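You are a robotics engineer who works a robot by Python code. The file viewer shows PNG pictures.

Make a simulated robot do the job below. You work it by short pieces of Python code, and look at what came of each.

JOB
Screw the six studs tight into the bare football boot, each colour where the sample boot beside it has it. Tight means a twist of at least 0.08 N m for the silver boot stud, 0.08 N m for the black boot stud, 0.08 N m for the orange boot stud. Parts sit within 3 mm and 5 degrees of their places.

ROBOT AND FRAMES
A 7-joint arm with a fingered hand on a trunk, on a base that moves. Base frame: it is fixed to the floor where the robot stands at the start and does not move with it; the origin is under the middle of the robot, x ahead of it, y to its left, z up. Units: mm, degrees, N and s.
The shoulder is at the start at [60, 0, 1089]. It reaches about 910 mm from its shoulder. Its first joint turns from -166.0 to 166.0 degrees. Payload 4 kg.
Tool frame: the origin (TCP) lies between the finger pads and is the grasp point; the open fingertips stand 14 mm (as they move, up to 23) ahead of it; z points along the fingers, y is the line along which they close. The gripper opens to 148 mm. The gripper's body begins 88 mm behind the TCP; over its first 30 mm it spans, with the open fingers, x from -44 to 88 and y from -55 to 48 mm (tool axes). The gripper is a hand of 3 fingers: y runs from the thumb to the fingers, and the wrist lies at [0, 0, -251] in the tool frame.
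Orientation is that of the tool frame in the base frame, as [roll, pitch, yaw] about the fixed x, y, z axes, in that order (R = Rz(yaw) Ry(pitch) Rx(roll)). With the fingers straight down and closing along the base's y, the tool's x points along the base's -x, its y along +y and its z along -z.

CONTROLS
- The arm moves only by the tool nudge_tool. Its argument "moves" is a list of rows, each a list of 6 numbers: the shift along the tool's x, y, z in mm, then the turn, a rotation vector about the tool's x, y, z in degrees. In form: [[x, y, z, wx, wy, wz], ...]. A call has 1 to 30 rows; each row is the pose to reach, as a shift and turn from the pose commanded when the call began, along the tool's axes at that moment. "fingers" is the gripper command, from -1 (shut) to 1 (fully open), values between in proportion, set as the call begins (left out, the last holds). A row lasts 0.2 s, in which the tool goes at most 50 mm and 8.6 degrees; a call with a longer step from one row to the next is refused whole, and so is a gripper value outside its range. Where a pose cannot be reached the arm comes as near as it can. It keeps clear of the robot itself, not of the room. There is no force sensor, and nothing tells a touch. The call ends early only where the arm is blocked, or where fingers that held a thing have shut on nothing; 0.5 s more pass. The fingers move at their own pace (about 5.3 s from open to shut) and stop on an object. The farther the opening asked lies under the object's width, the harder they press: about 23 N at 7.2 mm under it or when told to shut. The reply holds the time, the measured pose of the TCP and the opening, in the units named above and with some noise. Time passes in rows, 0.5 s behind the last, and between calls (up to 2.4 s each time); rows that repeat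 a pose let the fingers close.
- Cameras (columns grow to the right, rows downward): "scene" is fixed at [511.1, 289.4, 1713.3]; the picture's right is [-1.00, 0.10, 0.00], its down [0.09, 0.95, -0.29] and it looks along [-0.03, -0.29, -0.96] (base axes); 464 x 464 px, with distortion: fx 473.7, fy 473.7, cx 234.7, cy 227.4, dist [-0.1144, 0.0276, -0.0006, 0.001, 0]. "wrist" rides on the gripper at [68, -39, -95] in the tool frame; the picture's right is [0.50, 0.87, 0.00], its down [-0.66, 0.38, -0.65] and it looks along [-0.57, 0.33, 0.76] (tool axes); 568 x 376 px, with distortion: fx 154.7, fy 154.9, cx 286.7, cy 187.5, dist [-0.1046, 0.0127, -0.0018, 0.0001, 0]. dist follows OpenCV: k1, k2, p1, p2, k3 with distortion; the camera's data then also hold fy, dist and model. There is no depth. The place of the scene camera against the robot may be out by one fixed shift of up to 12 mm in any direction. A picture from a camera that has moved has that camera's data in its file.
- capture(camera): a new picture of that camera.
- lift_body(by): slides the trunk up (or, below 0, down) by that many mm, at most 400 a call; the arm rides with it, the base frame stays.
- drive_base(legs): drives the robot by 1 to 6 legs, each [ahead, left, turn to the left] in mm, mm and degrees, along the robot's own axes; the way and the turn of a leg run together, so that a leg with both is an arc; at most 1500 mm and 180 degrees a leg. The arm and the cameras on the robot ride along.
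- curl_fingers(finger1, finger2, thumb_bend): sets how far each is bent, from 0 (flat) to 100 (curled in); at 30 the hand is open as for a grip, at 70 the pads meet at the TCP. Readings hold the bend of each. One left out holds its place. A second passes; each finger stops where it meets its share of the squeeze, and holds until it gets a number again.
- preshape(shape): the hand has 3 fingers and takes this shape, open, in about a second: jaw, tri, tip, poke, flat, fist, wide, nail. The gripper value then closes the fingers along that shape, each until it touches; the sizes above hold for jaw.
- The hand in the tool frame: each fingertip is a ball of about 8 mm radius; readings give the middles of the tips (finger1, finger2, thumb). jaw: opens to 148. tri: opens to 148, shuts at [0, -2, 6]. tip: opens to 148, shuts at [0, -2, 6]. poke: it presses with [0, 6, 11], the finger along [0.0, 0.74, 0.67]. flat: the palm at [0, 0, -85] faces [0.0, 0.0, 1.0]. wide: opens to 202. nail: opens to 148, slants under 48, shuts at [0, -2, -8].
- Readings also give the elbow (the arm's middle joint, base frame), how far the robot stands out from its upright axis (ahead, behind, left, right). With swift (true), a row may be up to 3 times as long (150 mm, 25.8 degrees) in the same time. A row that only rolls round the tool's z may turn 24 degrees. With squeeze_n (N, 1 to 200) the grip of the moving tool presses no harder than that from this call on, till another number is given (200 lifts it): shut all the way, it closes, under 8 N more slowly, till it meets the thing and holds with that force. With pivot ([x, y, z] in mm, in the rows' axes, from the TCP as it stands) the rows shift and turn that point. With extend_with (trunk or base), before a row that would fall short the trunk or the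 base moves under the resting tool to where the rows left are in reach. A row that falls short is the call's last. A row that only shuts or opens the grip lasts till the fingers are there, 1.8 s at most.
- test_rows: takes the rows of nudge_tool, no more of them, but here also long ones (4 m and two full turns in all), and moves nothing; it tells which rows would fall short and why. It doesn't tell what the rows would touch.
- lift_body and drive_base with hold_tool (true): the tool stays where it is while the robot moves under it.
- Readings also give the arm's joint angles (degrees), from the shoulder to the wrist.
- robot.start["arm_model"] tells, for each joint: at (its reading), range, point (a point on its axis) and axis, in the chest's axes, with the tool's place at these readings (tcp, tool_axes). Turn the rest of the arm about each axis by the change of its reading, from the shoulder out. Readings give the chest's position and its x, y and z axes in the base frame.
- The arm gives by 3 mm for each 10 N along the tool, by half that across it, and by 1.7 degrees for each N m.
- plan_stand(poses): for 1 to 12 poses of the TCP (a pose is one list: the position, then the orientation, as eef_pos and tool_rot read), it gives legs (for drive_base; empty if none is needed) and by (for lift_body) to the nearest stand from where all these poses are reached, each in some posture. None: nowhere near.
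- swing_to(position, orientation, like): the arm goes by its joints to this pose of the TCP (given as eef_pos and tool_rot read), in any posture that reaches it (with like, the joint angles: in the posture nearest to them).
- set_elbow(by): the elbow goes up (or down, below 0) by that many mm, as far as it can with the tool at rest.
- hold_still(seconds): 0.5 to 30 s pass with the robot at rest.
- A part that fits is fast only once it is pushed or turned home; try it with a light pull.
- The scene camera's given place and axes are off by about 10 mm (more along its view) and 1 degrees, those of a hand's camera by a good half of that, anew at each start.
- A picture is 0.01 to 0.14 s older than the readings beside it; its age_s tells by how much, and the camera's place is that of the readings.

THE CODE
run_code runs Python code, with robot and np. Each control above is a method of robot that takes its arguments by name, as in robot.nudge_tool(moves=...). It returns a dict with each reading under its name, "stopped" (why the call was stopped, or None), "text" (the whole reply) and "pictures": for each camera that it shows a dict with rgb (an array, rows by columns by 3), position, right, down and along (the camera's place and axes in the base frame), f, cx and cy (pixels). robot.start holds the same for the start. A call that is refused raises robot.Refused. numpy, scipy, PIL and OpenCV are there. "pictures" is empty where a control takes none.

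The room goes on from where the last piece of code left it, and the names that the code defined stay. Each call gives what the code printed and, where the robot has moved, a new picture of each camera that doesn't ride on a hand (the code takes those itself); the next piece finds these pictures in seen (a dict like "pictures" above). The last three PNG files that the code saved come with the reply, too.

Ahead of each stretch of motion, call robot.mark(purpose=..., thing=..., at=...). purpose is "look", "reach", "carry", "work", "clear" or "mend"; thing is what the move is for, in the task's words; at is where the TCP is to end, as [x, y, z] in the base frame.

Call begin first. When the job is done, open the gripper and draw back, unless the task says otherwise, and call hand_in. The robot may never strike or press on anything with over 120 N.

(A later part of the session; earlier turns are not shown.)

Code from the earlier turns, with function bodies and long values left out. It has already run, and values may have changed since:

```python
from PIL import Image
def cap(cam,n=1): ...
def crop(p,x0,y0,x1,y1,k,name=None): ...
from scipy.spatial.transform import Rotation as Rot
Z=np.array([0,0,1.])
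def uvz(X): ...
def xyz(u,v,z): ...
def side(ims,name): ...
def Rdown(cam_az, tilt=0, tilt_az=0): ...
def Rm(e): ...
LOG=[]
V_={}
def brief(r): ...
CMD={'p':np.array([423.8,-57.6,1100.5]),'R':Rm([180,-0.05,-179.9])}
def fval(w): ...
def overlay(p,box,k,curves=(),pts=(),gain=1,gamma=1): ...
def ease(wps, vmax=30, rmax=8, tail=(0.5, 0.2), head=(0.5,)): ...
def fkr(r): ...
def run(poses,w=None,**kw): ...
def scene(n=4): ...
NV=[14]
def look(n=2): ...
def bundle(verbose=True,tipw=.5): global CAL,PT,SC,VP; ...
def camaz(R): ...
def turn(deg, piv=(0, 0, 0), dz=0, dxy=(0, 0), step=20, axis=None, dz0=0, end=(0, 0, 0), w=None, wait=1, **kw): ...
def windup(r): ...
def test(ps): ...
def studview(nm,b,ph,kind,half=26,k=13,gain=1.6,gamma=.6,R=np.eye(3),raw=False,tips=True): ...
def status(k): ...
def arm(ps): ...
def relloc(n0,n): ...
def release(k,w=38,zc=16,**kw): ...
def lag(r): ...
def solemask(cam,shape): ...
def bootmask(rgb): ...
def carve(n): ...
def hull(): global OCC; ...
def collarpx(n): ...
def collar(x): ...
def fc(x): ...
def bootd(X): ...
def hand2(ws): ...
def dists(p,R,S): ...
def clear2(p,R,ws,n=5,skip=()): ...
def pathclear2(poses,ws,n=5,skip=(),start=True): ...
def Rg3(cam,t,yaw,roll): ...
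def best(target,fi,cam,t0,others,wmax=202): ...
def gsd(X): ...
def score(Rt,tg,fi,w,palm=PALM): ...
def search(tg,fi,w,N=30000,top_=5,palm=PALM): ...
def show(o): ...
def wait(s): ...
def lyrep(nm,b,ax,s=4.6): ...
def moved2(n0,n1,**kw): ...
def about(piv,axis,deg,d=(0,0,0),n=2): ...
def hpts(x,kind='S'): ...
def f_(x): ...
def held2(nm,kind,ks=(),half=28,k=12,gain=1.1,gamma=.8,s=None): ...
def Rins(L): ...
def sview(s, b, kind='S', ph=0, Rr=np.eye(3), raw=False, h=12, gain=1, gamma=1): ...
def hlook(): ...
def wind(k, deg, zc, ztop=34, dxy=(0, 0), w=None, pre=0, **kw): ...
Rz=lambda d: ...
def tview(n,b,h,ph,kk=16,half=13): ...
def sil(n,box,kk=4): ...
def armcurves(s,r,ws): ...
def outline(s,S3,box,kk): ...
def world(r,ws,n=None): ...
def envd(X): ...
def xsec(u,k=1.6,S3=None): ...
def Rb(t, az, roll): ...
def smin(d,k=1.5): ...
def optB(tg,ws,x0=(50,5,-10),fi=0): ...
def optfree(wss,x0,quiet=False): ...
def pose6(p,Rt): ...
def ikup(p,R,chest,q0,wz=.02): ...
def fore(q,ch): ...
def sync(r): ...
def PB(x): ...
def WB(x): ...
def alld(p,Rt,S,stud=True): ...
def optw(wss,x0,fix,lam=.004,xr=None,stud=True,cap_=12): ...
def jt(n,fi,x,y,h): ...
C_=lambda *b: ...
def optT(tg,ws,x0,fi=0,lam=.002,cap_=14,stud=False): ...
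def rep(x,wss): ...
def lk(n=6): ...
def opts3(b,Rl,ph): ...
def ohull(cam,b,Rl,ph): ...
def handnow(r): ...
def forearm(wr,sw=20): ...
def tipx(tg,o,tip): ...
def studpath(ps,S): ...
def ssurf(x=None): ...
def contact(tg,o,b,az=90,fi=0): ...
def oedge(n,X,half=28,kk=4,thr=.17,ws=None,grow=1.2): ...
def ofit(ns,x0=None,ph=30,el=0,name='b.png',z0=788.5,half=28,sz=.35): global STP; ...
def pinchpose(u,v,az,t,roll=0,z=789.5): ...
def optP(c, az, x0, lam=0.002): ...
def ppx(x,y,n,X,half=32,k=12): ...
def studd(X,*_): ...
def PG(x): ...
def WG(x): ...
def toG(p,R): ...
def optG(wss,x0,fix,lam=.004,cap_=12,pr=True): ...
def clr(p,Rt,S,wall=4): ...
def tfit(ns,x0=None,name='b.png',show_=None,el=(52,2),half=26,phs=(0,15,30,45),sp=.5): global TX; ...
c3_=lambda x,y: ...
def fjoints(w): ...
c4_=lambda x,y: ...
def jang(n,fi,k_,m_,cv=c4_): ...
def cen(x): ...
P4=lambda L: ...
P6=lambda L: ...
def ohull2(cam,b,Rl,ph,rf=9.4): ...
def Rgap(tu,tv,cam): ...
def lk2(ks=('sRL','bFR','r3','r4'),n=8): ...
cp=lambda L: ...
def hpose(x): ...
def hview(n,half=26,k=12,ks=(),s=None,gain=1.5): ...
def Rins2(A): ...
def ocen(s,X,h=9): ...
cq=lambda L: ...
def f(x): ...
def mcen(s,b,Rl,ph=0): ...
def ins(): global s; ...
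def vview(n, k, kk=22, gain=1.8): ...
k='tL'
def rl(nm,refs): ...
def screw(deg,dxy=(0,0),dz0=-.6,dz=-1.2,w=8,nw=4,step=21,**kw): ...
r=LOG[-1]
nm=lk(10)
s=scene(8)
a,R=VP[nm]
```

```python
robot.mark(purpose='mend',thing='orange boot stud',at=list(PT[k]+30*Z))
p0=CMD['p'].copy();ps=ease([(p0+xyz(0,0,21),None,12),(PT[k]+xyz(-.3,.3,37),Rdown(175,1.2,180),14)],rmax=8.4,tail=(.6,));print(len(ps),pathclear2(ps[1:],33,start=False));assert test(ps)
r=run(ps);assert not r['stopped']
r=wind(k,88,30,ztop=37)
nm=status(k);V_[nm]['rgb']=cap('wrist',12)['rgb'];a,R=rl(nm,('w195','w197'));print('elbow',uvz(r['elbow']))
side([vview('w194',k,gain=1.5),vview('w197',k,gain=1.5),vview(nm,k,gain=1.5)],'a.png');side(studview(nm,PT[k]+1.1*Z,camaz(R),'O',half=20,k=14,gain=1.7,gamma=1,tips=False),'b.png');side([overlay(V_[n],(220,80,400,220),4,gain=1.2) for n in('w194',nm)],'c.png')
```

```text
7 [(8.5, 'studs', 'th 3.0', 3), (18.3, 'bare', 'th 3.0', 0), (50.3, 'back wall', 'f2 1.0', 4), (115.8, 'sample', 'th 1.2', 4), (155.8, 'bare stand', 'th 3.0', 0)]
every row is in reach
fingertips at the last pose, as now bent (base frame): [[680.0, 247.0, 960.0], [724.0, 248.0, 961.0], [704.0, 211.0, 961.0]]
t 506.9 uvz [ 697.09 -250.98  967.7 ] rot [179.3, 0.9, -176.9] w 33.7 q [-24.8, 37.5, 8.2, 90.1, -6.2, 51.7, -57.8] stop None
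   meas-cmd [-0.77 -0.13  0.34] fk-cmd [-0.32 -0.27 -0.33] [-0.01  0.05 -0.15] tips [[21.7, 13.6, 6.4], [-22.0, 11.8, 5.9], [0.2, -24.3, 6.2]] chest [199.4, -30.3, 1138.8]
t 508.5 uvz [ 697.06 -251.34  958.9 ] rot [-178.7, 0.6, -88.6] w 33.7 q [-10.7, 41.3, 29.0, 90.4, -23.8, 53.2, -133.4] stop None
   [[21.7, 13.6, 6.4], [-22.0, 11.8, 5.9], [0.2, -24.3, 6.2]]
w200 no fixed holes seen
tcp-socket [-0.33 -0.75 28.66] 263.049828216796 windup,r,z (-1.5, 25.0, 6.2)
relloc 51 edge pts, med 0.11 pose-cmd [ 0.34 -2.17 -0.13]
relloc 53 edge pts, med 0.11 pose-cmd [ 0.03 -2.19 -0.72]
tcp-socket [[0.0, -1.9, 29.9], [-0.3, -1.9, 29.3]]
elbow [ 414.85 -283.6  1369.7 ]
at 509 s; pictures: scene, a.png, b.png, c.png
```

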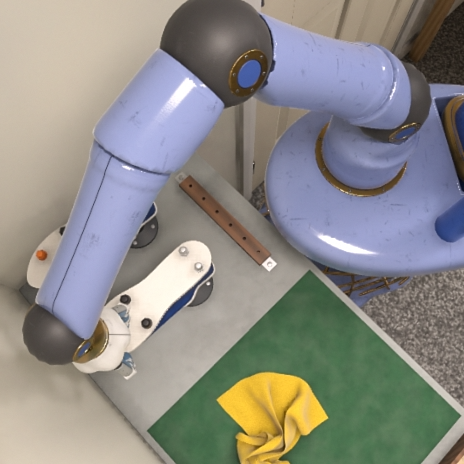

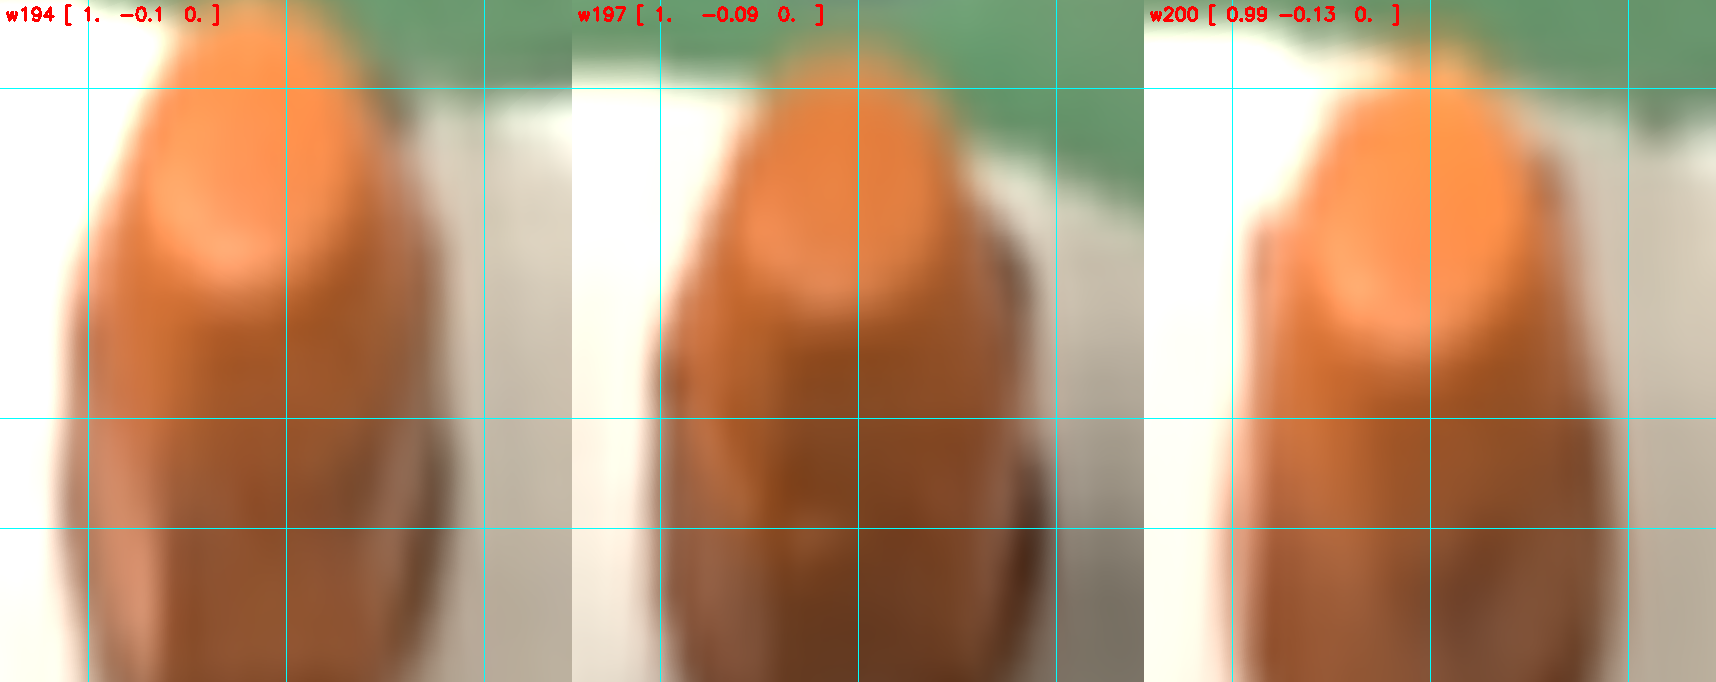

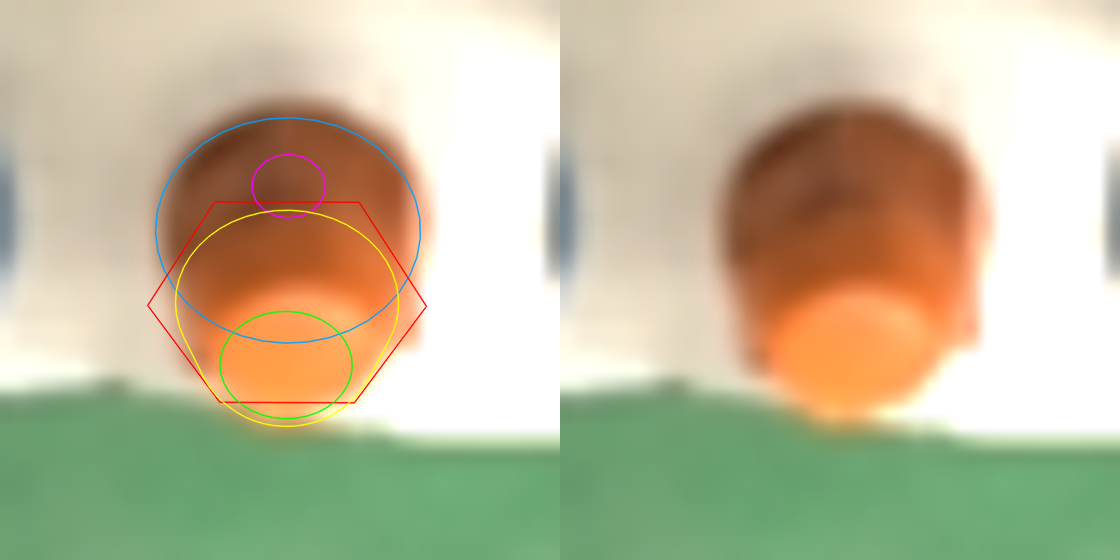

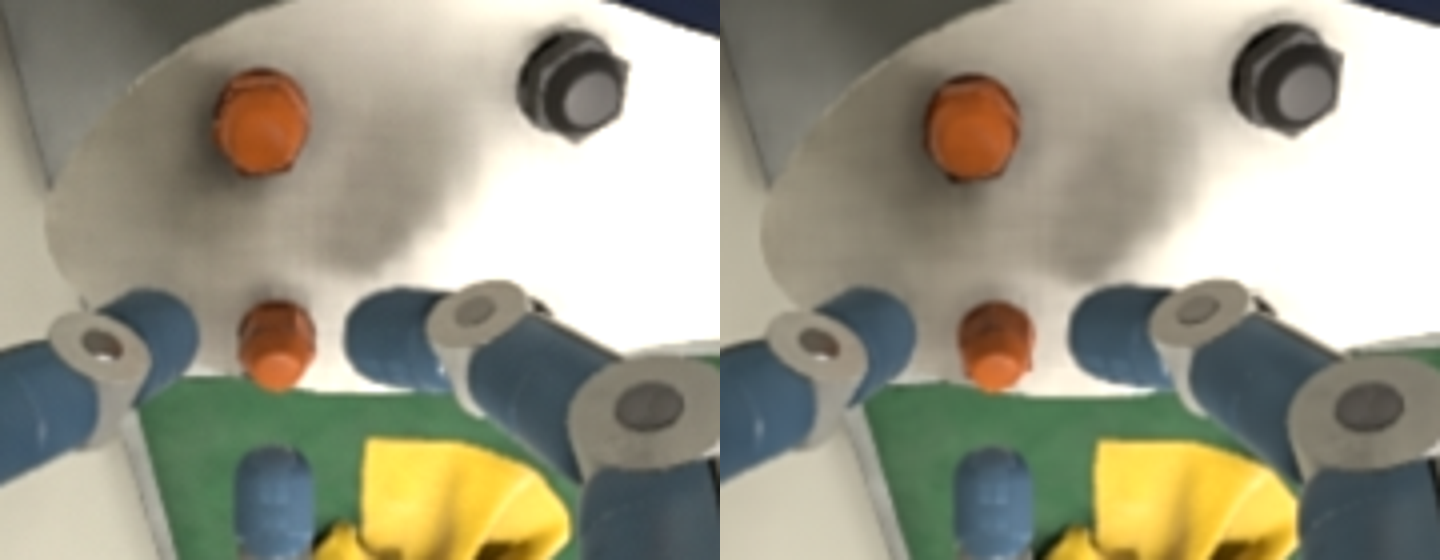

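```python
import inspect
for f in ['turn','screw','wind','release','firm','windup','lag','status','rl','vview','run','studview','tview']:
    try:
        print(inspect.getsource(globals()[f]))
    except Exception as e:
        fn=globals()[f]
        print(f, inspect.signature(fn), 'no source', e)
print(CMD, k, PT)
```

```text
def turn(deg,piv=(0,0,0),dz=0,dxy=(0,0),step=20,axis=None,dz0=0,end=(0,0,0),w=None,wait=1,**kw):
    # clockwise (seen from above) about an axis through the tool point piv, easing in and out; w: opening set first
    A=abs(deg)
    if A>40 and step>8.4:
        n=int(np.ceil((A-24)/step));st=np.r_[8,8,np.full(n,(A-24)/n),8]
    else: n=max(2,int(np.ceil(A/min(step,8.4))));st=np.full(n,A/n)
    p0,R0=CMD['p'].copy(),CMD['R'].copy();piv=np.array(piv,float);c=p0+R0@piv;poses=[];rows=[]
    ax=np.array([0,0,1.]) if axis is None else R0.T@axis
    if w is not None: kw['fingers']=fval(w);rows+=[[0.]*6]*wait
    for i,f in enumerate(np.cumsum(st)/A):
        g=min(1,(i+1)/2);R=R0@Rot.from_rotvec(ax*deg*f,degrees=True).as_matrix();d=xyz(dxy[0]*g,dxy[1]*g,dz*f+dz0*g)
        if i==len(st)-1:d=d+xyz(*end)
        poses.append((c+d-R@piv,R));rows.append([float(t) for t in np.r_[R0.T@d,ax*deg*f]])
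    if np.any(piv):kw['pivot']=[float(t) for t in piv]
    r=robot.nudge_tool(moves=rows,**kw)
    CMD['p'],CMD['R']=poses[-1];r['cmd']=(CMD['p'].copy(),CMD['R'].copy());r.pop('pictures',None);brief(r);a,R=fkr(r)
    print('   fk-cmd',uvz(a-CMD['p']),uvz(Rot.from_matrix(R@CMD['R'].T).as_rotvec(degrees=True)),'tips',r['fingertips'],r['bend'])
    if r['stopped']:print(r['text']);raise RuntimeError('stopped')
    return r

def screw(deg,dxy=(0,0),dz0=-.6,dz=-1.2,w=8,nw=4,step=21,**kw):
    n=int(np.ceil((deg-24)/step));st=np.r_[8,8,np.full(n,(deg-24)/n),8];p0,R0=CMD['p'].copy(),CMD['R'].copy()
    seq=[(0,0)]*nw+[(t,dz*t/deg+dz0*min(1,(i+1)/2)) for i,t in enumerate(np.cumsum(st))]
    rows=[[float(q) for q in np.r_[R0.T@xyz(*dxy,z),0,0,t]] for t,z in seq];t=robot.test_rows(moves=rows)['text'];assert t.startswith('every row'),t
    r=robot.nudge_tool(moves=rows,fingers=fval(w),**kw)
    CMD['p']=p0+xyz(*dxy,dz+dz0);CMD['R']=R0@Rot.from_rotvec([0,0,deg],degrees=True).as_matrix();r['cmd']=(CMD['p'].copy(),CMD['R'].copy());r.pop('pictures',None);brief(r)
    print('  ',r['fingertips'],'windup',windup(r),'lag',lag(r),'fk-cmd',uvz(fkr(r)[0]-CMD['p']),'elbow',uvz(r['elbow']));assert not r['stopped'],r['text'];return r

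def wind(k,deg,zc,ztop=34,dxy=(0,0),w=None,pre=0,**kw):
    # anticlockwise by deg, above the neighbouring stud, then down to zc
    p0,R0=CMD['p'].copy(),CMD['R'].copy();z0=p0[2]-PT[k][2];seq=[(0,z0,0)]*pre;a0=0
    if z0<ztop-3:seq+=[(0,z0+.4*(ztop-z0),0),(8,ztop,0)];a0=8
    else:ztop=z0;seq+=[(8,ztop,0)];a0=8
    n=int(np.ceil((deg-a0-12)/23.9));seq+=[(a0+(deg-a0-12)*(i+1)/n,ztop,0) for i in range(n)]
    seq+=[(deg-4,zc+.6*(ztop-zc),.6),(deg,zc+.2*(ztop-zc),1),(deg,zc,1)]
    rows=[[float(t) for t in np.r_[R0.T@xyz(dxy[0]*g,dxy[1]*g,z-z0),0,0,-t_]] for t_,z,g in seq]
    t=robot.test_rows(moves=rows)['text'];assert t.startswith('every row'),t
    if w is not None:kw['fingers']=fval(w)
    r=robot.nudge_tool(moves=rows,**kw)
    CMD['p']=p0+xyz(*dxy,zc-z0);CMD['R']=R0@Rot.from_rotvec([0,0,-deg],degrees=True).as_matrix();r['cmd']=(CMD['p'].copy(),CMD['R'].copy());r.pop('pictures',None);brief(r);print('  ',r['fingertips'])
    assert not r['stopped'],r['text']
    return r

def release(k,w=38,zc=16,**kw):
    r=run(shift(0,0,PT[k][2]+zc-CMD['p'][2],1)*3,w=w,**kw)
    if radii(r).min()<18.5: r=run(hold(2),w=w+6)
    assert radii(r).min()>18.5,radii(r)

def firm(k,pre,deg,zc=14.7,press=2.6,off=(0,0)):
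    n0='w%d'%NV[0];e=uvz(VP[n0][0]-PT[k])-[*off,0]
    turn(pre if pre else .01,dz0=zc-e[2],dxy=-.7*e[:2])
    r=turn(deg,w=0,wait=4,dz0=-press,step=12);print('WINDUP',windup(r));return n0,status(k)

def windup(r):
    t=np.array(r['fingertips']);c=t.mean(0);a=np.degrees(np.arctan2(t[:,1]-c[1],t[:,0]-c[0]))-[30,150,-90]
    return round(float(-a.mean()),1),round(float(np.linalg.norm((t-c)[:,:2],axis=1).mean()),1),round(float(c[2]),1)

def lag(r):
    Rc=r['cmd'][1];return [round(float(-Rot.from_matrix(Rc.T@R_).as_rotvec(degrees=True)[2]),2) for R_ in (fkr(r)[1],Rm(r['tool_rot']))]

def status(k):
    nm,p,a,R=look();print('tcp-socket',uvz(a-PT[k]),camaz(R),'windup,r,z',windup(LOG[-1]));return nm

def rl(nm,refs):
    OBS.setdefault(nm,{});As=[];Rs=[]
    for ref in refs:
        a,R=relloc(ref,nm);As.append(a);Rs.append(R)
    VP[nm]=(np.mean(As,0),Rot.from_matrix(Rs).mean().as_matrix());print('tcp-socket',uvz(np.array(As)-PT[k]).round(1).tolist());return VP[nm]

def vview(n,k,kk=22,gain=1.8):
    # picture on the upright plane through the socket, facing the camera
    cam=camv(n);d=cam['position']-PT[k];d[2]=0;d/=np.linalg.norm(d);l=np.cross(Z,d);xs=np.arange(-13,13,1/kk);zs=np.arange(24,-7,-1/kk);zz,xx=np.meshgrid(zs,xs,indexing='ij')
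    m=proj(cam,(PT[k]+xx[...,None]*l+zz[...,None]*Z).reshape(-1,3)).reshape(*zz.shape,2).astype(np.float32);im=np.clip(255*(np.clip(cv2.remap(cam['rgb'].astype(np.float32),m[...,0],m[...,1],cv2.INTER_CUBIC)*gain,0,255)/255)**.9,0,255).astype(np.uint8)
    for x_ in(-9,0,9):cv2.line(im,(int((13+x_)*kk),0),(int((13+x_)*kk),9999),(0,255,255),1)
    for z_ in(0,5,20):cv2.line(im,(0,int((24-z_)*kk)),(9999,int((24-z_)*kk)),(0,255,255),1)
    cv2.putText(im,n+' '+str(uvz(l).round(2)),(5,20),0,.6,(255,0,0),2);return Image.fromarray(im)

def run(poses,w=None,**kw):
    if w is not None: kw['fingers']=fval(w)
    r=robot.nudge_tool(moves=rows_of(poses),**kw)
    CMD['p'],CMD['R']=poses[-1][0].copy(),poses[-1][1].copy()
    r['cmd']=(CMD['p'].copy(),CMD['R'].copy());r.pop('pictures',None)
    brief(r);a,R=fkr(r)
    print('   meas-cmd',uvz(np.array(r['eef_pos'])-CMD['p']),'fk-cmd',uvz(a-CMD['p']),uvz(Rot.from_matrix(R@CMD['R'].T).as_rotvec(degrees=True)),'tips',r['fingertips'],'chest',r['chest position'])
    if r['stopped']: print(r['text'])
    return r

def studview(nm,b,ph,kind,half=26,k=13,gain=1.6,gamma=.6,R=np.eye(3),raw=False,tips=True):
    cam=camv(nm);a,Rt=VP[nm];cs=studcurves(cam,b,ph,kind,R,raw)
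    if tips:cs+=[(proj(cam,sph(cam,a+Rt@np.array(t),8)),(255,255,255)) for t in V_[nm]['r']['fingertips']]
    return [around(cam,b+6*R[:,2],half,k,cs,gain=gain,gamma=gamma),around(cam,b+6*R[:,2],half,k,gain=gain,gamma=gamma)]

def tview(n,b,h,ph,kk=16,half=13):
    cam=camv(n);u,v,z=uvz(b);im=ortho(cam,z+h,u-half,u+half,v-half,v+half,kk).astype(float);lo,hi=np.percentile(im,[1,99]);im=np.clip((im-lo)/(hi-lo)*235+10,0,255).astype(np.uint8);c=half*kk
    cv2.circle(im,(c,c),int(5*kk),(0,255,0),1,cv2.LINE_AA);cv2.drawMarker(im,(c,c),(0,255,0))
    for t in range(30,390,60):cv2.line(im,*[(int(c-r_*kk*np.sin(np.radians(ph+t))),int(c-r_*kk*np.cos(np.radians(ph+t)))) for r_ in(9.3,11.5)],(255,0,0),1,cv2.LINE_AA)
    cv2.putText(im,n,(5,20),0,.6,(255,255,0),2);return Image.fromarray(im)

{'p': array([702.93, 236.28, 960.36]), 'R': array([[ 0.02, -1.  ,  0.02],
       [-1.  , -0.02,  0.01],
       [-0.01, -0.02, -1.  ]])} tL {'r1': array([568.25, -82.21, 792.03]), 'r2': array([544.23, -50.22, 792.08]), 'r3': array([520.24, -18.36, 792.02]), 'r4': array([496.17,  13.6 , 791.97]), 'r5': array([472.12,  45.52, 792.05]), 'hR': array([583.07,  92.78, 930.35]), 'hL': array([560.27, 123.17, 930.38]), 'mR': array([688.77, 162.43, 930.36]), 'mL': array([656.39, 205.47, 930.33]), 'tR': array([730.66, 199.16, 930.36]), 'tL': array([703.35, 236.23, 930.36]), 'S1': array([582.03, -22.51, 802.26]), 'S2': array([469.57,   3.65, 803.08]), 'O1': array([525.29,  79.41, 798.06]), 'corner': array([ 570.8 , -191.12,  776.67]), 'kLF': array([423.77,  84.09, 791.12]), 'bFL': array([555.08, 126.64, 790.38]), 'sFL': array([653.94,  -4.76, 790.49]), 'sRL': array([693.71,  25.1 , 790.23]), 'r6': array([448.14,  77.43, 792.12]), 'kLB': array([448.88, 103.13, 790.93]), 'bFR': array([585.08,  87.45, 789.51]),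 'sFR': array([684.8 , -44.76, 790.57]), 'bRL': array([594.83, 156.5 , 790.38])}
at 509 s; pictures: none, as the robot has not moved
```

```python
robot.mark(purpose="work",thing="orange boot stud",at=[float(x) for x in PT[k]+[0,0,15]])
r=turn(31,dz=-14.0,dxy=(0.1,1.2),step=8.4)
nm=status(k)
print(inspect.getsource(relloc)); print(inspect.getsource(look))
print([ (n,round(camaz(VP[n][1]),0),uvz(VP[n][0]-PT[k]).round(1).tolist()) for n in ['w%d'%i for i in range(190,NV[0]+1)] if n in VP])
ims=studview(nm,PT[k]+[0,0,1.2],52,'O',half=26,k=13,gain=1.4,gamma=.7)
side(ims+[vview(nm,k)]).save('a.png')
```

```text
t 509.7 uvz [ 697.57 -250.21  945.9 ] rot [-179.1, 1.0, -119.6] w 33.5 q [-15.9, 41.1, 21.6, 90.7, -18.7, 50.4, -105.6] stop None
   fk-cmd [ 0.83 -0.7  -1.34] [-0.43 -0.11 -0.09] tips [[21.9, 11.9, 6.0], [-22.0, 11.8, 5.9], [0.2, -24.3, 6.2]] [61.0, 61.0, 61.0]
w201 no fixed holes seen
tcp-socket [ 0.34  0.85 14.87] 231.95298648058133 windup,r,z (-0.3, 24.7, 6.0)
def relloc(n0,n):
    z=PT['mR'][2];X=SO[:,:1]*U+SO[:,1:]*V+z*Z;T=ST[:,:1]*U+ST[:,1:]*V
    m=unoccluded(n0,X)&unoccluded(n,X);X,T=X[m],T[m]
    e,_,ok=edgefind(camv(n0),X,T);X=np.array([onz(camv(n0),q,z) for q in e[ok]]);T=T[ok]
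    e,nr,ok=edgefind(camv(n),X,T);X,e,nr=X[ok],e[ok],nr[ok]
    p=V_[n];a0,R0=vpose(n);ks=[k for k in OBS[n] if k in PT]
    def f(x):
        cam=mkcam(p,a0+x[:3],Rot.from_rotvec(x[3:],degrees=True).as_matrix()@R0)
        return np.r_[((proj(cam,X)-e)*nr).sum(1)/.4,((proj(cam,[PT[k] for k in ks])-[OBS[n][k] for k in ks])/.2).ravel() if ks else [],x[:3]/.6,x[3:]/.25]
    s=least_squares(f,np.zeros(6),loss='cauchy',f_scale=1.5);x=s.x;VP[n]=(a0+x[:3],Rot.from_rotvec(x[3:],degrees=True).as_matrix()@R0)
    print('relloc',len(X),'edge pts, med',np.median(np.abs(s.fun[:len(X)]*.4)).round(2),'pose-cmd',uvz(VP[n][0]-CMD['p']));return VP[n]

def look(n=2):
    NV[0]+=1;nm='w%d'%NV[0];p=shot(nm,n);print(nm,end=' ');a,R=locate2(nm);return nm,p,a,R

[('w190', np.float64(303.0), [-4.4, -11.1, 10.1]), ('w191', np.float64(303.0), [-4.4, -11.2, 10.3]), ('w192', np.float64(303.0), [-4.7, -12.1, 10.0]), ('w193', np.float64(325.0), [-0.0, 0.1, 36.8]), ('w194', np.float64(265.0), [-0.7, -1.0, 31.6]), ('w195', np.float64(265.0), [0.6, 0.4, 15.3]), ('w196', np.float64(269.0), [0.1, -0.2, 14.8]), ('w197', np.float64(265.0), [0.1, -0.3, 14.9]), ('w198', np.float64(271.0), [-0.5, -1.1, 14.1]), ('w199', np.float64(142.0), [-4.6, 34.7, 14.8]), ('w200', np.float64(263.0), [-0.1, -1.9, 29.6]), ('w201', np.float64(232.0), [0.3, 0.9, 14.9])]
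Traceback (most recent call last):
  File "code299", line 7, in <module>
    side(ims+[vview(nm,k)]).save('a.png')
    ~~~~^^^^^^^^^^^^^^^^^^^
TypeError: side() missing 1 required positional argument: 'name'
at 510 s; pictures: scene
```

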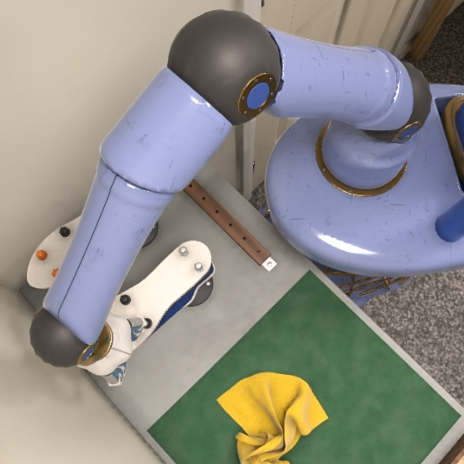

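```python
try: rl(nm,('w195','w197'))
except Exception as e: print(e)
ims=studview(nm,PT[k]+[0,0,1.2],52,'O',half=26,k=13,gain=1.4,gamma=.7)
side(ims+[vview(nm,k)],'a.png')
```

```text
relloc 20 edge pts, med 0.09 pose-cmd [ 0.33 -1.85 -1.  ]
relloc 22 edge pts, med 0.13 pose-cmd [ 0.06 -1.83 -1.08]
tcp-socket [[0.1, -0.3, 15.0], [-0.1, -0.3, 14.9]]
at 510 s; pictures: a.png
```

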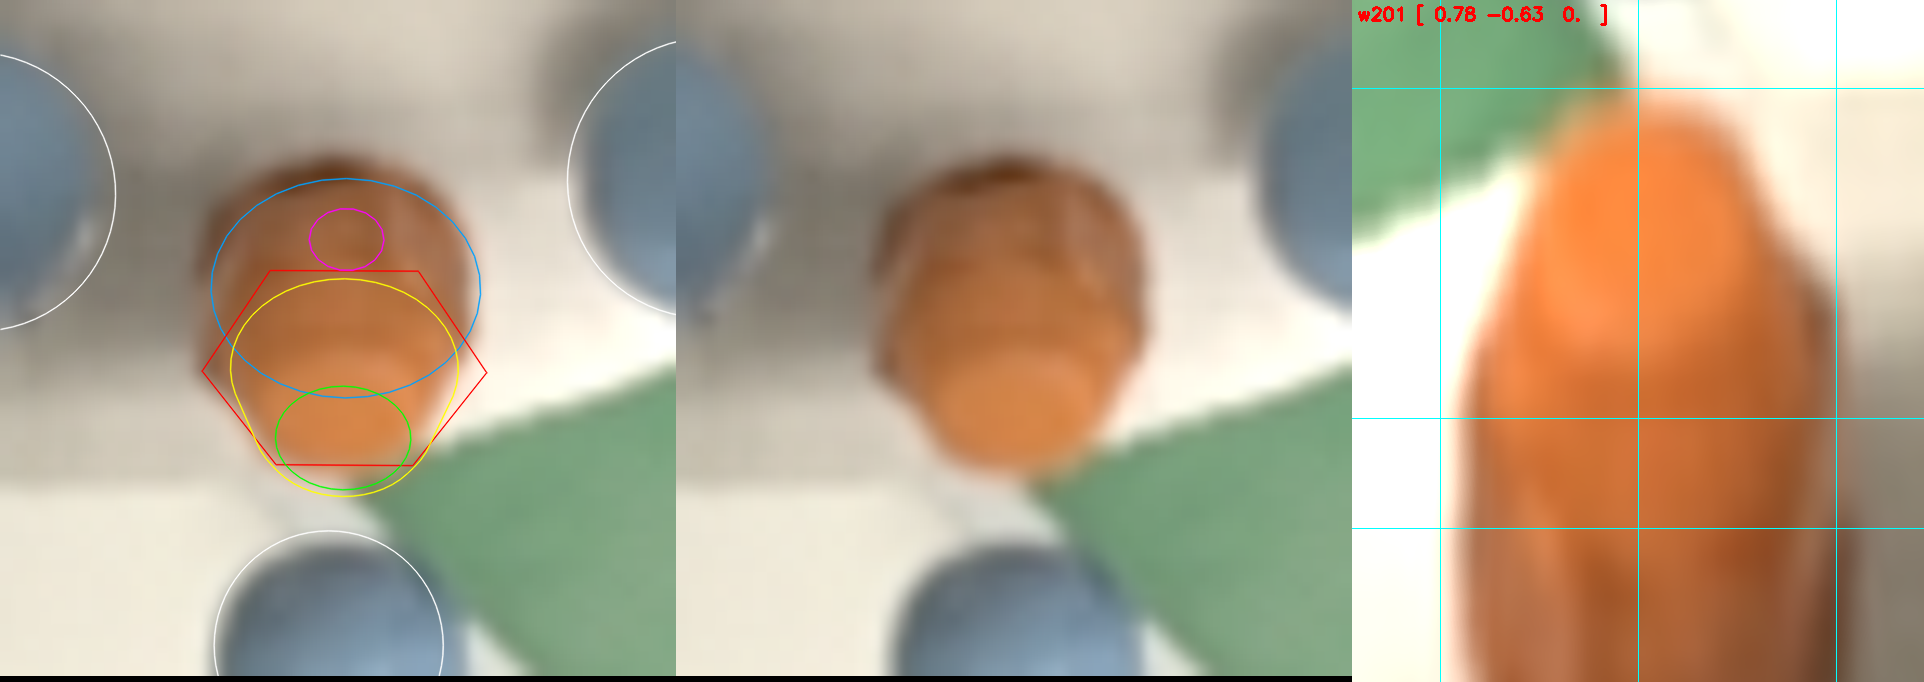

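```python
r=screw(318,dz0=-.3,dz=-.6)
nm=status(k)
rl(nm,('w195','w197'))
ims=studview(nm,PT[k]+[0,0,0.0],(232-318)%60,'O',half=26,k=13,gain=1.4,gamma=.7)
side(ims+[vview(nm,k)],'a.png')
side([vview(n,k) for n in ('w196','w198',nm)],'b.png')
```

```text
t 515.1 uvz [ 698.33 -250.69  945.6 ] rot [-178.7, 0.1, -77.8] w 17.7 q [-64.1, 50.6, -50.9, 90.9, 44.2, 58.8, 168.6] stop None
   [[12.8, 7.4, 4.8], [-11.8, 7.0, 3.5], [-0.1, -15.6, 5.6]] windup (0.3, 14.7, 4.6) lag [-0.19, -0.15] fk-cmd [-1.32 -1.1   0.18] elbow [ 445.74  -91.77 1333.4 ]
w202 no fixed holes seen
tcp-socket [-0.84  0.5  14.69] 273.8250689411223 windup,r,z (0.3, 14.7, 4.6)
relloc 43 edge pts, med 0.11 pose-cmd [-0.48 -1.52 -0.68]
relloc 45 edge pts, med 0.13 pose-cmd [-0.52 -1.54 -0.77]
tcp-socket [[-0.7, -0.0, 14.4], [-0.7, -0.0, 14.3]]
at 515 s; pictures: scene, a.png, b.png
```

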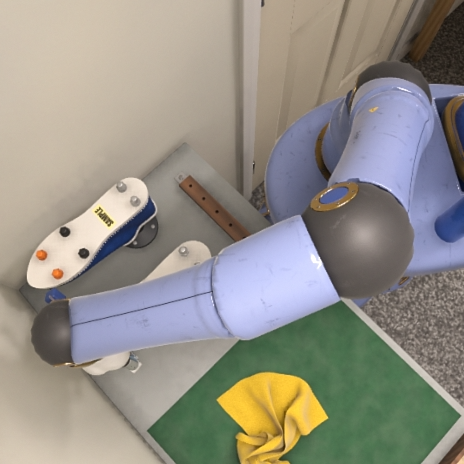

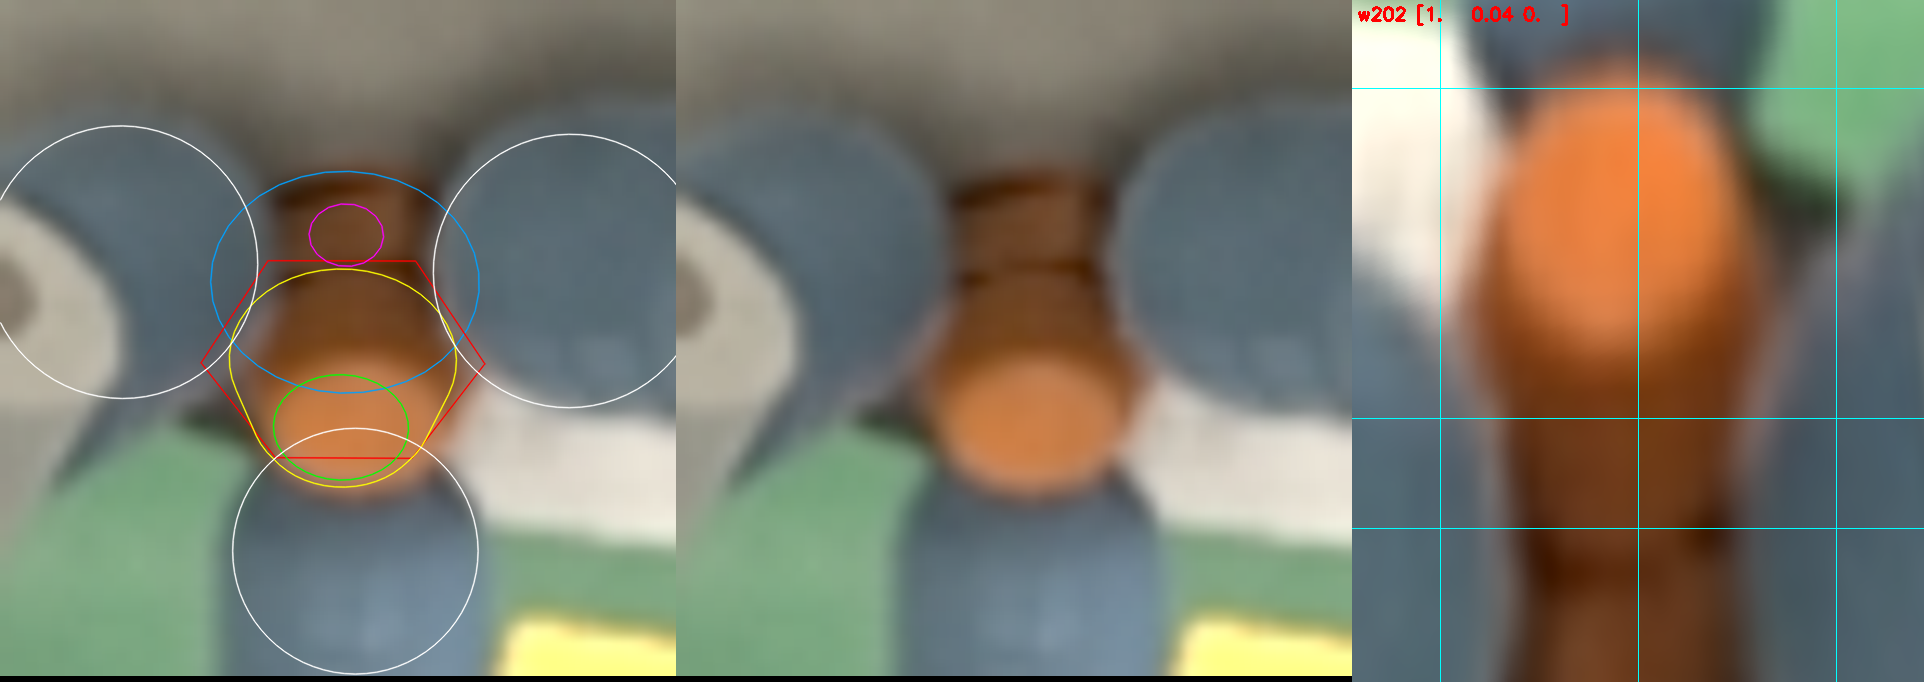

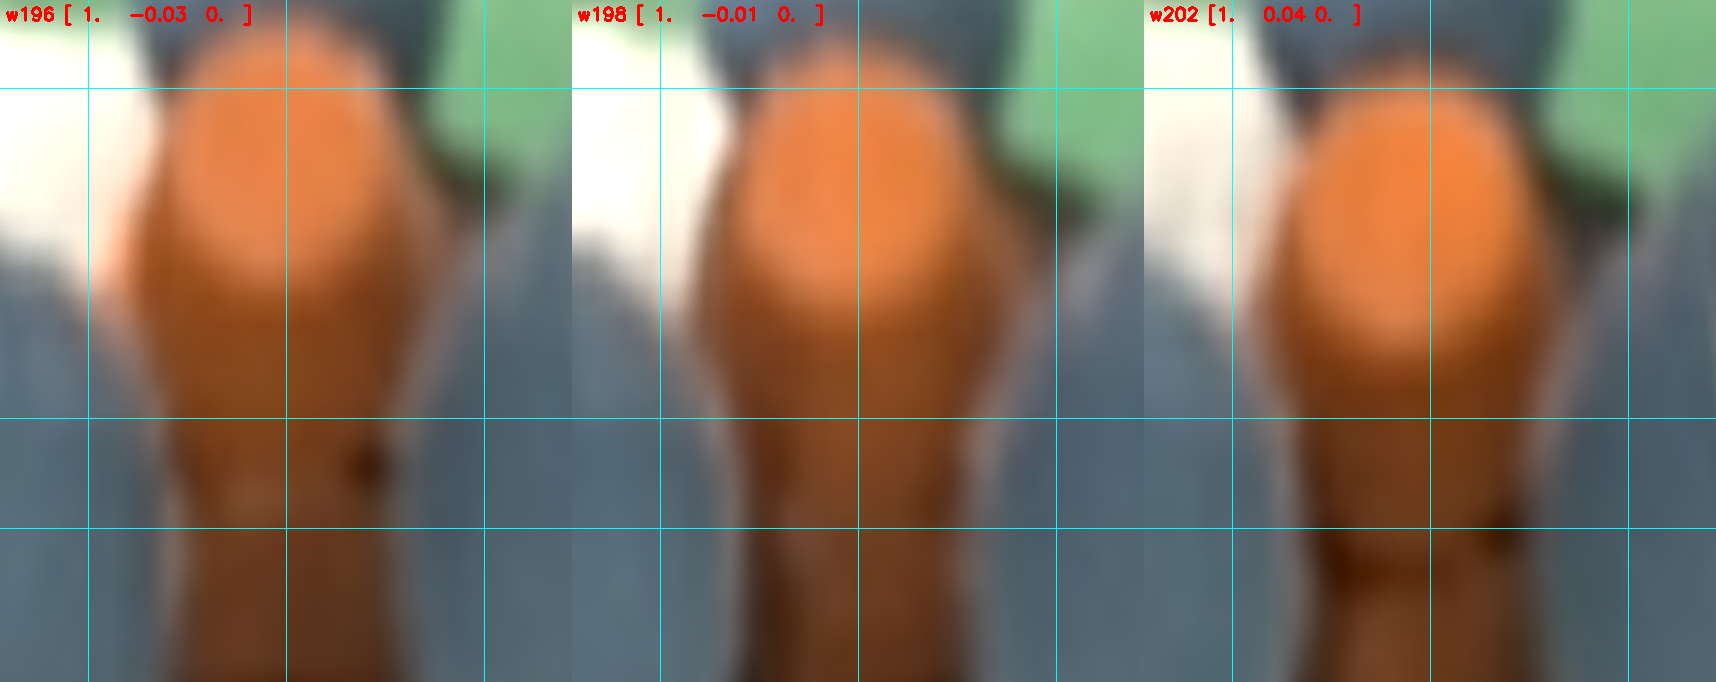

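```python
prev=None
for i,r_ in enumerate(LOG):
    if 'cmd' not in r_ or 'fingertips' not in r_: continue
    p_,R_=r_['cmd']
    kk_=min(['hR','hL','mR','mL','tR','tL'],key=lambda q:np.linalg.norm(PT[q][:2]-p_[:2]))
    if prev is not None and np.linalg.norm(PT[kk_]-p_)<40 and kk_ in('tR','tL','mL'):
        d=Rot.from_matrix(prev.T@R_).as_rotvec(degrees=True)[2]
        print(i,kk_,round(r_.get('time',r_.get('t',0)),1) if isinstance(r_.get('time',r_.get('t',0)),(int,float)) else '',round(camaz(R_)),round(d),round(p_[2]-PT[kk_][2],1),windup(r_),lag(r_))
    prev=R_
```

```text
86 tR 0 292 0 32.4 (0.3, 13.8, 4.5) [-0.1, 0.03]
87 tR 0 294 0 22.8 (-0.1, 14.2, 4.2) [-0.01, 0.03]
88 tR 0 294 0 20.5 (-0.1, 14.2, 4.2) [0.07, 0.03]
89 tR 0 294 0 17.5 (0.3, 13.8, 4.3) [-0.03, 0.03]
90 tR 0 294 0 17.5 (-1.0, 18.5, 5.3) [-0.1, 0.03]
91 tR 0 315 -12 16.3 (1.3, 23.0, 5.9) [-0.0, -0.05]
92 tR 0 257 58 16.3 (1.3, 23.0, 5.9) [0.44, 0.34]
93 tR 0 257 0 16.3 (-0.5, 14.3, 5.2) [0.05, 0.14]
94 tR 0 261 -4 13.8 (-1.4, 14.3, 4.9) [0.11, 0.14]
95 tR 0 261 0 15.8 (-0.5, 17.9, 6.0) [0.09, 0.14]
96 tR 0 261 0 15.8 (-0.1, 28.6, 6.2) [0.07, 0.14]
97 tR 0 259 2 15.3 (-0.2, 28.0, 5.9) [0.44, 0.44]
98 tR 0 261 -2 13.5 (1.5, 14.4, 5.4) [0.09, 0.24]
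99 tR 0 261 0 15.1 (0.9, 24.4, 5.4) [0.15, 0.24]
100 tR 0 219 42 14.6 (0.5, 26.7, 4.7) [0.34, 0.25]
101 tR 0 9 -150 12.7 (3.9, 12.8, 5.0) [0.02, 0.05]
102 tR 0 317 52 12.4 (4.4, 13.3, 5.3) [-0.07, -0.05]
103 tR 0 265 52 12.1 (1.5, 13.9, 4.9) [0.19, 0.05]
104 tR 0 265 0 14.9 (1.2, 26.8, 4.9) [0.28, 0.34]
105 tR 0 148 117 14.4 (0.6, 27.5, 5.4) [0.38, 0.46]
106 tR 0 58 90 12.3 (17.4, 13.2, 5.1) [-0.01, 0.05]
107 tR 0 22 36 12.1 (-2.1, 10.1, 3.4) [0.02, 0.15]
108 tR 0 22 0 17.5 (0.1, 27.4, 6.0) [0.12, 0.25]
109 tR 0 88 -66 15.0 (0.2, 26.7, 6.2) [0.27, 0.24]
110 tR 0 92 -4 14.3 (-1.7, 13.5, 2.1) [-0.0, -0.06]
111 tR 0 26 66 11.7 (30.3, 11.7, 2.2) [0.55, 0.55]
112 tR 0 26 0 16.0 (-0.2, 28.8, 6.0) [0.02, 0.05]
113 tR 0 88 -62 16.0 (-0.4, 27.6, 5.8) [0.02, 0.04]
114 tR 0 88 0 14.1 (-0.4, 27.6, 5.8) [-0.08, -0.06]
115 tR 0 36 52 11.3 (27.1, 10.6, 3.5) [0.37, 0.25]
116 tR 0 36 0 17.0 (-0.2, 28.7, 6.2) [0.26, 0.35]
121 mL 0 287 -20 24.1 (1.0, 14.0, 4.5) [-0.09, -0.06]
122 mL 0 287 0 19.8 (1.0, 14.0, 4.5) [-0.11, -0.06]
123 mL 0 287 0 18.2 (1.0, 14.0, 4.5) [-0.11, -0.06]
124 mL 0 287 0 15.6 (1.0, 14.0, 4.5) [-0.11, -0.06]
125 mL 0 287 0 14.6 (2.5, 14.3, 3.7) [0.0, -0.06]
126 mL 0 287 0 14.6 (0.5, 17.4, 3.7) [0.01, 0.03]
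127 mL 0 320 -18 16.3 (-0.7, 24.6, 6.1) [0.09, -0.05]
128 mL 0 265 55 16.0 (-0.7, 24.6, 6.1) [-0.09, -0.05]
129 mL 0 270 -5 13.9 (-0.6, 14.7, 4.9) [0.01, -0.05]
130 mL 0 270 0 15.0 (-0.3, 23.0, 4.6) [0.2, 0.25]
131 mL 0 268 2 14.5 (-0.9, 27.7, 5.3) [0.32, 0.25]
132 mL 0 270 -2 12.7 (2.6, 14.6, 4.7) [0.09, 0.25]
133 mL 0 270 0 15.4 (0.3, 24.3, 4.8) [0.33, 0.35]
134 mL 0 268 2 14.9 (0.6, 28.1, 5.8) [0.2, 0.15]
135 mL 0 270 -2 13.3 (1.6, 13.1, 5.1) [-0.29, -0.25]
136 mL 0 270 0 16.0 (0.8, 26.7, 5.5) [-0.09, -0.05]
137 mL 0 100 170 14.8 (0.1, 27.5, 5.5) [0.15, 0.15]
138 mL 0 80 20 13.9 (-0.3, 27.9, 5.5) [0.08, 0.15]
139 mL 0 14 66 11.3 (13.9, 12.9, 4.9) [0.22, 0.15]
140 mL 0 334 40 11.3 (14.5, 12.8, 4.4) [0.38, 0.35]
141 mL 0 334 0 15.6 (1.7, 26.6, 5.6) [0.16, 0.25]
142 mL 0 44 -70 15.0 (-0.1, 27.8, 5.8) [0.25, 0.35]
143 mL 0 36 8 14.0 (-0.3, 27.6, 5.8) [0.27, 0.25]
144 mL 0 336 60 11.4 (24.0, 12.5, 3.6) [0.13, 0.25]
145 mL 0 336 0 17.0 (3.4, 26.5, 5.3) [0.13, 0.35]
234 tL 0 304 59 18.9 (61.7, 13.1, -10.6) [-0.06, -0.04]
235 tL 0 303 0 13.3 (61.7, 13.1, -10.6) [0.04, 0.12]
236 tL 0 303 0 11.7 (61.6, 12.8, -10.9) [0.06, 0.12]
237 tL 0 303 0 11.5 (61.6, 12.8, -10.9) [-0.03, 0.12]
238 tL 0 303 2 9.8 (61.9, 13.2, -11.2) [-0.12, -0.19]
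239 tL 0 303 0 9.2 (60.2, 12.6, -11.1) [-0.14, -0.19]
240 tL 0 303 0 9.9 (61.2, 12.8, -11.0) [-0.13, -0.19]
241 tL 0 303 0 9.9 (67.0, 16.8, -11.6) [-0.18, -0.26]
242 tL 0 325 -26 38.0 (-46.3, 18.1, -11.6) [-0.09, -0.04]
243 tL 0 265 60 32.0 (0.3, 24.2, 5.9) [0.06, 0.04]
244 tL 0 265 0 16.4 (0.3, 24.2, 5.9) [-0.04, -0.06]
245 tL 0 269 -4 14.6 (-0.4, 14.4, 4.8) [-0.35, -0.35]
246 tL 0 269 0 15.6 (-0.5, 24.0, 5.8) [-0.03, -0.05]
247 tL 0 265 4 15.2 (-0.5, 25.1, 6.1) [0.2, -0.06]
248 tL 0 271 -6 14.0 (-1.2, 15.2, 4.6) [-0.09, -0.15]
249 tL 0 271 0 15.4 (-0.8, 22.8, 4.7) [0.03, 0.05]
250 tL 0 142 129 15.0 (-2.2, 24.9, 5.6) [0.02, -0.05]
251 tL 0 175 -33 37.0 (-1.5, 25.0, 6.2) [-0.15, -0.25]
252 tL 0 263 -88 30.0 (-1.5, 25.0, 6.2) [0.05, 0.05]
253 tL 0 232 31 16.0 (-0.3, 24.7, 6.0) [-0.08, 0.05]
254 tL 0 274 -42 15.1 (0.3, 14.7, 4.6) [-0.19, -0.15]
at 515 s; pictures: none, as the robot has not moved
```

```python
r=wind(k,180,zc=15.8,ztop=27,w=33,pre=2,squeeze_n=200)
nm=status(k)
try: rl(nm,('w195','w197'))
except Exception as e: print(e)
ims=studview(nm,PT[k]+[0,0,0.0],94%60,'O',half=26,k=13,gain=1.4,gamma=.7)
side(ims+[tview(nm,PT[k],7,34,kk=26)],'a.png')
print(uvz(fkr(r)[0]-CMD['p']),uvz(CMD['p']-PT[k]))
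```

```text
t 519.2 uvz [ 697.33 -250.67  945.2 ] rot [178.7, -0.3, 102.3] w 33.1 q [-39.6, 39.6, -12.5, 91.1, 10.4, 49.1, 11.3] stop None
   [[20.8, 12.3, 5.8], [-20.9, 12.0, 6.2], [-0.3, -23.1, 5.5]]
w203 no fixed holes seen
tcp-socket [-1.61  0.79 15.59] 93.91776854487863 windup,r,z (-0.0, 23.8, 5.8)
relloc 22 edge pts, med 0.06 pose-cmd [-1.33 -1.12  0.25]
relloc 21 edge pts, med 0.1 pose-cmd [-1.36 -1.13  0.24]
tcp-socket [[-1.5, 0.4, 16.0], [-1.6, 0.4, 16.0]]
[-2.48 -1.17  0.42] [-0.2  1.5 15.8]
at 519 s; pictures: scene
```

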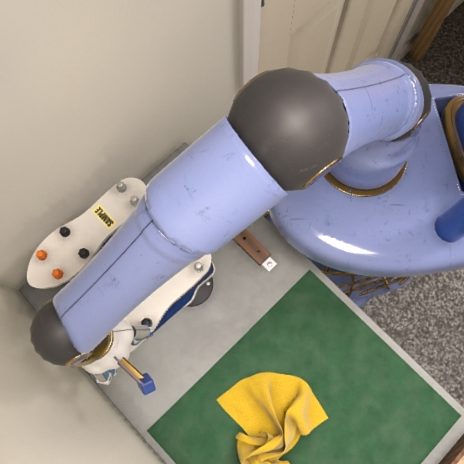

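```python
ims=studview(nm,PT[k]+[0,0,0.0],94%60,'O',half=26,k=13,gain=1.4,gamma=.7)
side(ims+[tview(nm,PT[k],7,34,kk=26)],'c.png')
```

```text
at 519 s; pictures: none, as the robot has not moved
```

```python
import os, time
print(os.getcwd(), len(os.listdir('.')))
for f in ['a.png','b.png','c.png']:
    if os.path.exists(f): print(f,os.path.getsize(f),time.time()-os.path.getmtime(f),Image.open(f).size)
side(ims[:1]+[tview(nm,PT[k],7,34,kk=26)],'d.png')
```

```text
/workdir/runs/start0 13
a.png 425226 10.20165467262268 (2028, 676)
b.png 535028 34.92582130432129 (1716, 682)
c.png 425226 4.4578680992126465 (2028, 676)
at 519 s; pictures: d.png
```

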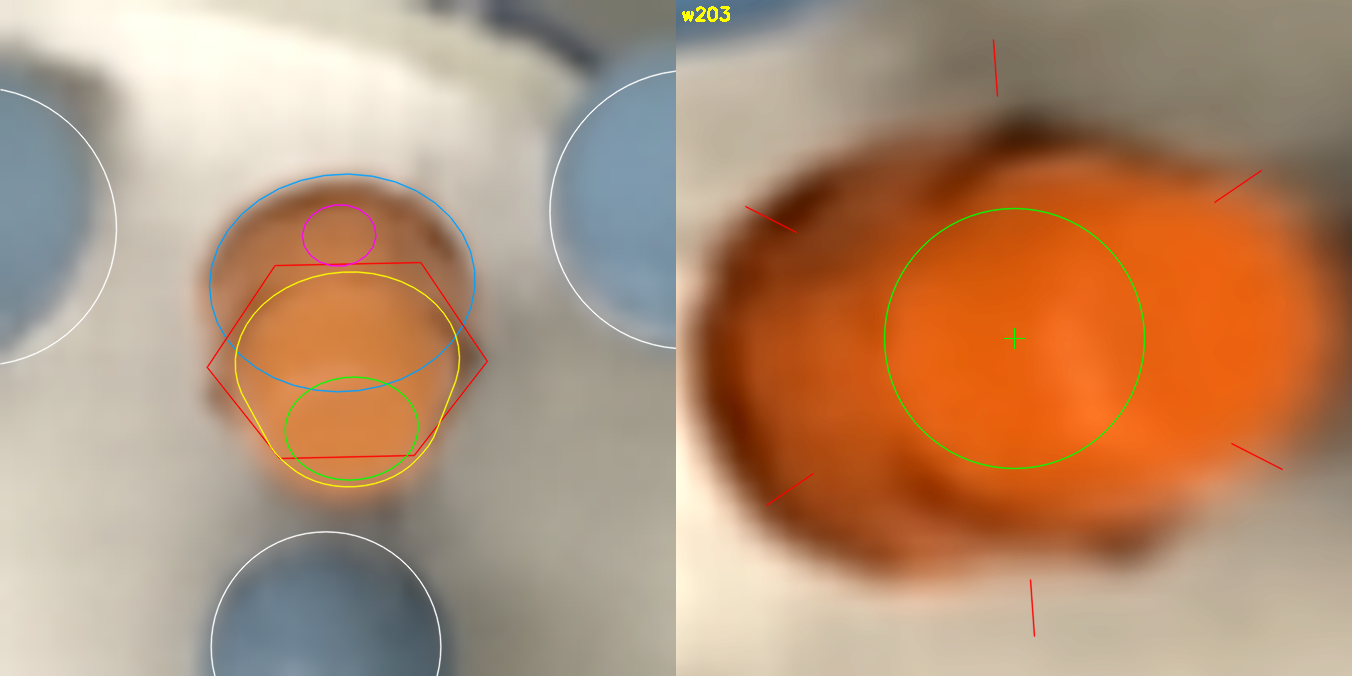

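```python
def firm2(deg,dxy,dzc,press=2.7,pre=0,step=12,nw=4):
    n=int(np.ceil((deg-24)/step));st=np.r_[8,8,np.full(n,(deg-24)/n),8];p0,R0=CMD['p'].copy(),CMD['R'].copy()
    seq=[(pre,dzc)]*nw+[(pre+t,dzc-press*min(1,(i+1)/2)) for i,t in enumerate(np.cumsum(st))]
    rows=[[float(q) for q in np.r_[R0.T@xyz(*dxy,z),0,0,t]] for t,z in seq];t=robot.test_rows(moves=rows)['text'];assert t.startswith('every row'),t
    r=robot.nudge_tool(moves=rows,fingers=fval(0))
    CMD['p']=p0+xyz(*dxy,dzc-press);CMD['R']=R0@Rot.from_rotvec([0,0,pre+deg],degrees=True).as_matrix();r['cmd']=(CMD['p'].copy(),CMD['R'].copy());r.pop('pictures',None);brief(r)
    print('  ',r['fingertips'],'windup',windup(r),'lag',lag(r),'fk-cmd',uvz(fkr(r)[0]-CMD['p']));assert not r['stopped'],r['text'];return r
r=firm2(90,(1.1,-.2),-1.3)
nm=status(k)
try: rl(nm,('w195','w197'))
except Exception as e: print(e)
ims=studview(nm,PT[k]+[0,0,0.0],4%60,'O',half=26,k=13,gain=1.4,gamma=.7)
side(ims,'a.png')
```

```text
t 522.2 uvz [ 699.28 -252.08  944.7 ] rot [180.0, -1.5, 12.6] w 15.2 q [-53.0, 43.6, -32.4, 90.8, 27.4, 52.0, 89.0] stop None
   [[12.8, 2.7, 5.2], [-10.2, 9.0, 5.3], [-0.5, -14.0, 4.2]] windup (10.4, 13.5, 4.9) lag [0.24, 0.26] fk-cmd [-1.35 -2.66  3.31]
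w204 locate {'r1': 1.07, 'r6': 0.07} pose-cmd [-0.63 -2.01  2.55] [-0.52 -0.33  0.31]
tcp-socket [ 0.27 -0.71 14.35] 4.3276427666943755 windup,r,z (10.4, 13.5, 4.9)
relloc 3 edge pts, med 0.15 pose-cmd [-2.37 -3.37  2.69]
relloc 6 edge pts, med 0.1 pose-cmd [-2.57 -4.27  2.67]
tcp-socket [[-1.5, -2.1, 14.5], [-1.7, -3.0, 14.5]]
at 522 s; pictures: scene, a.png
```

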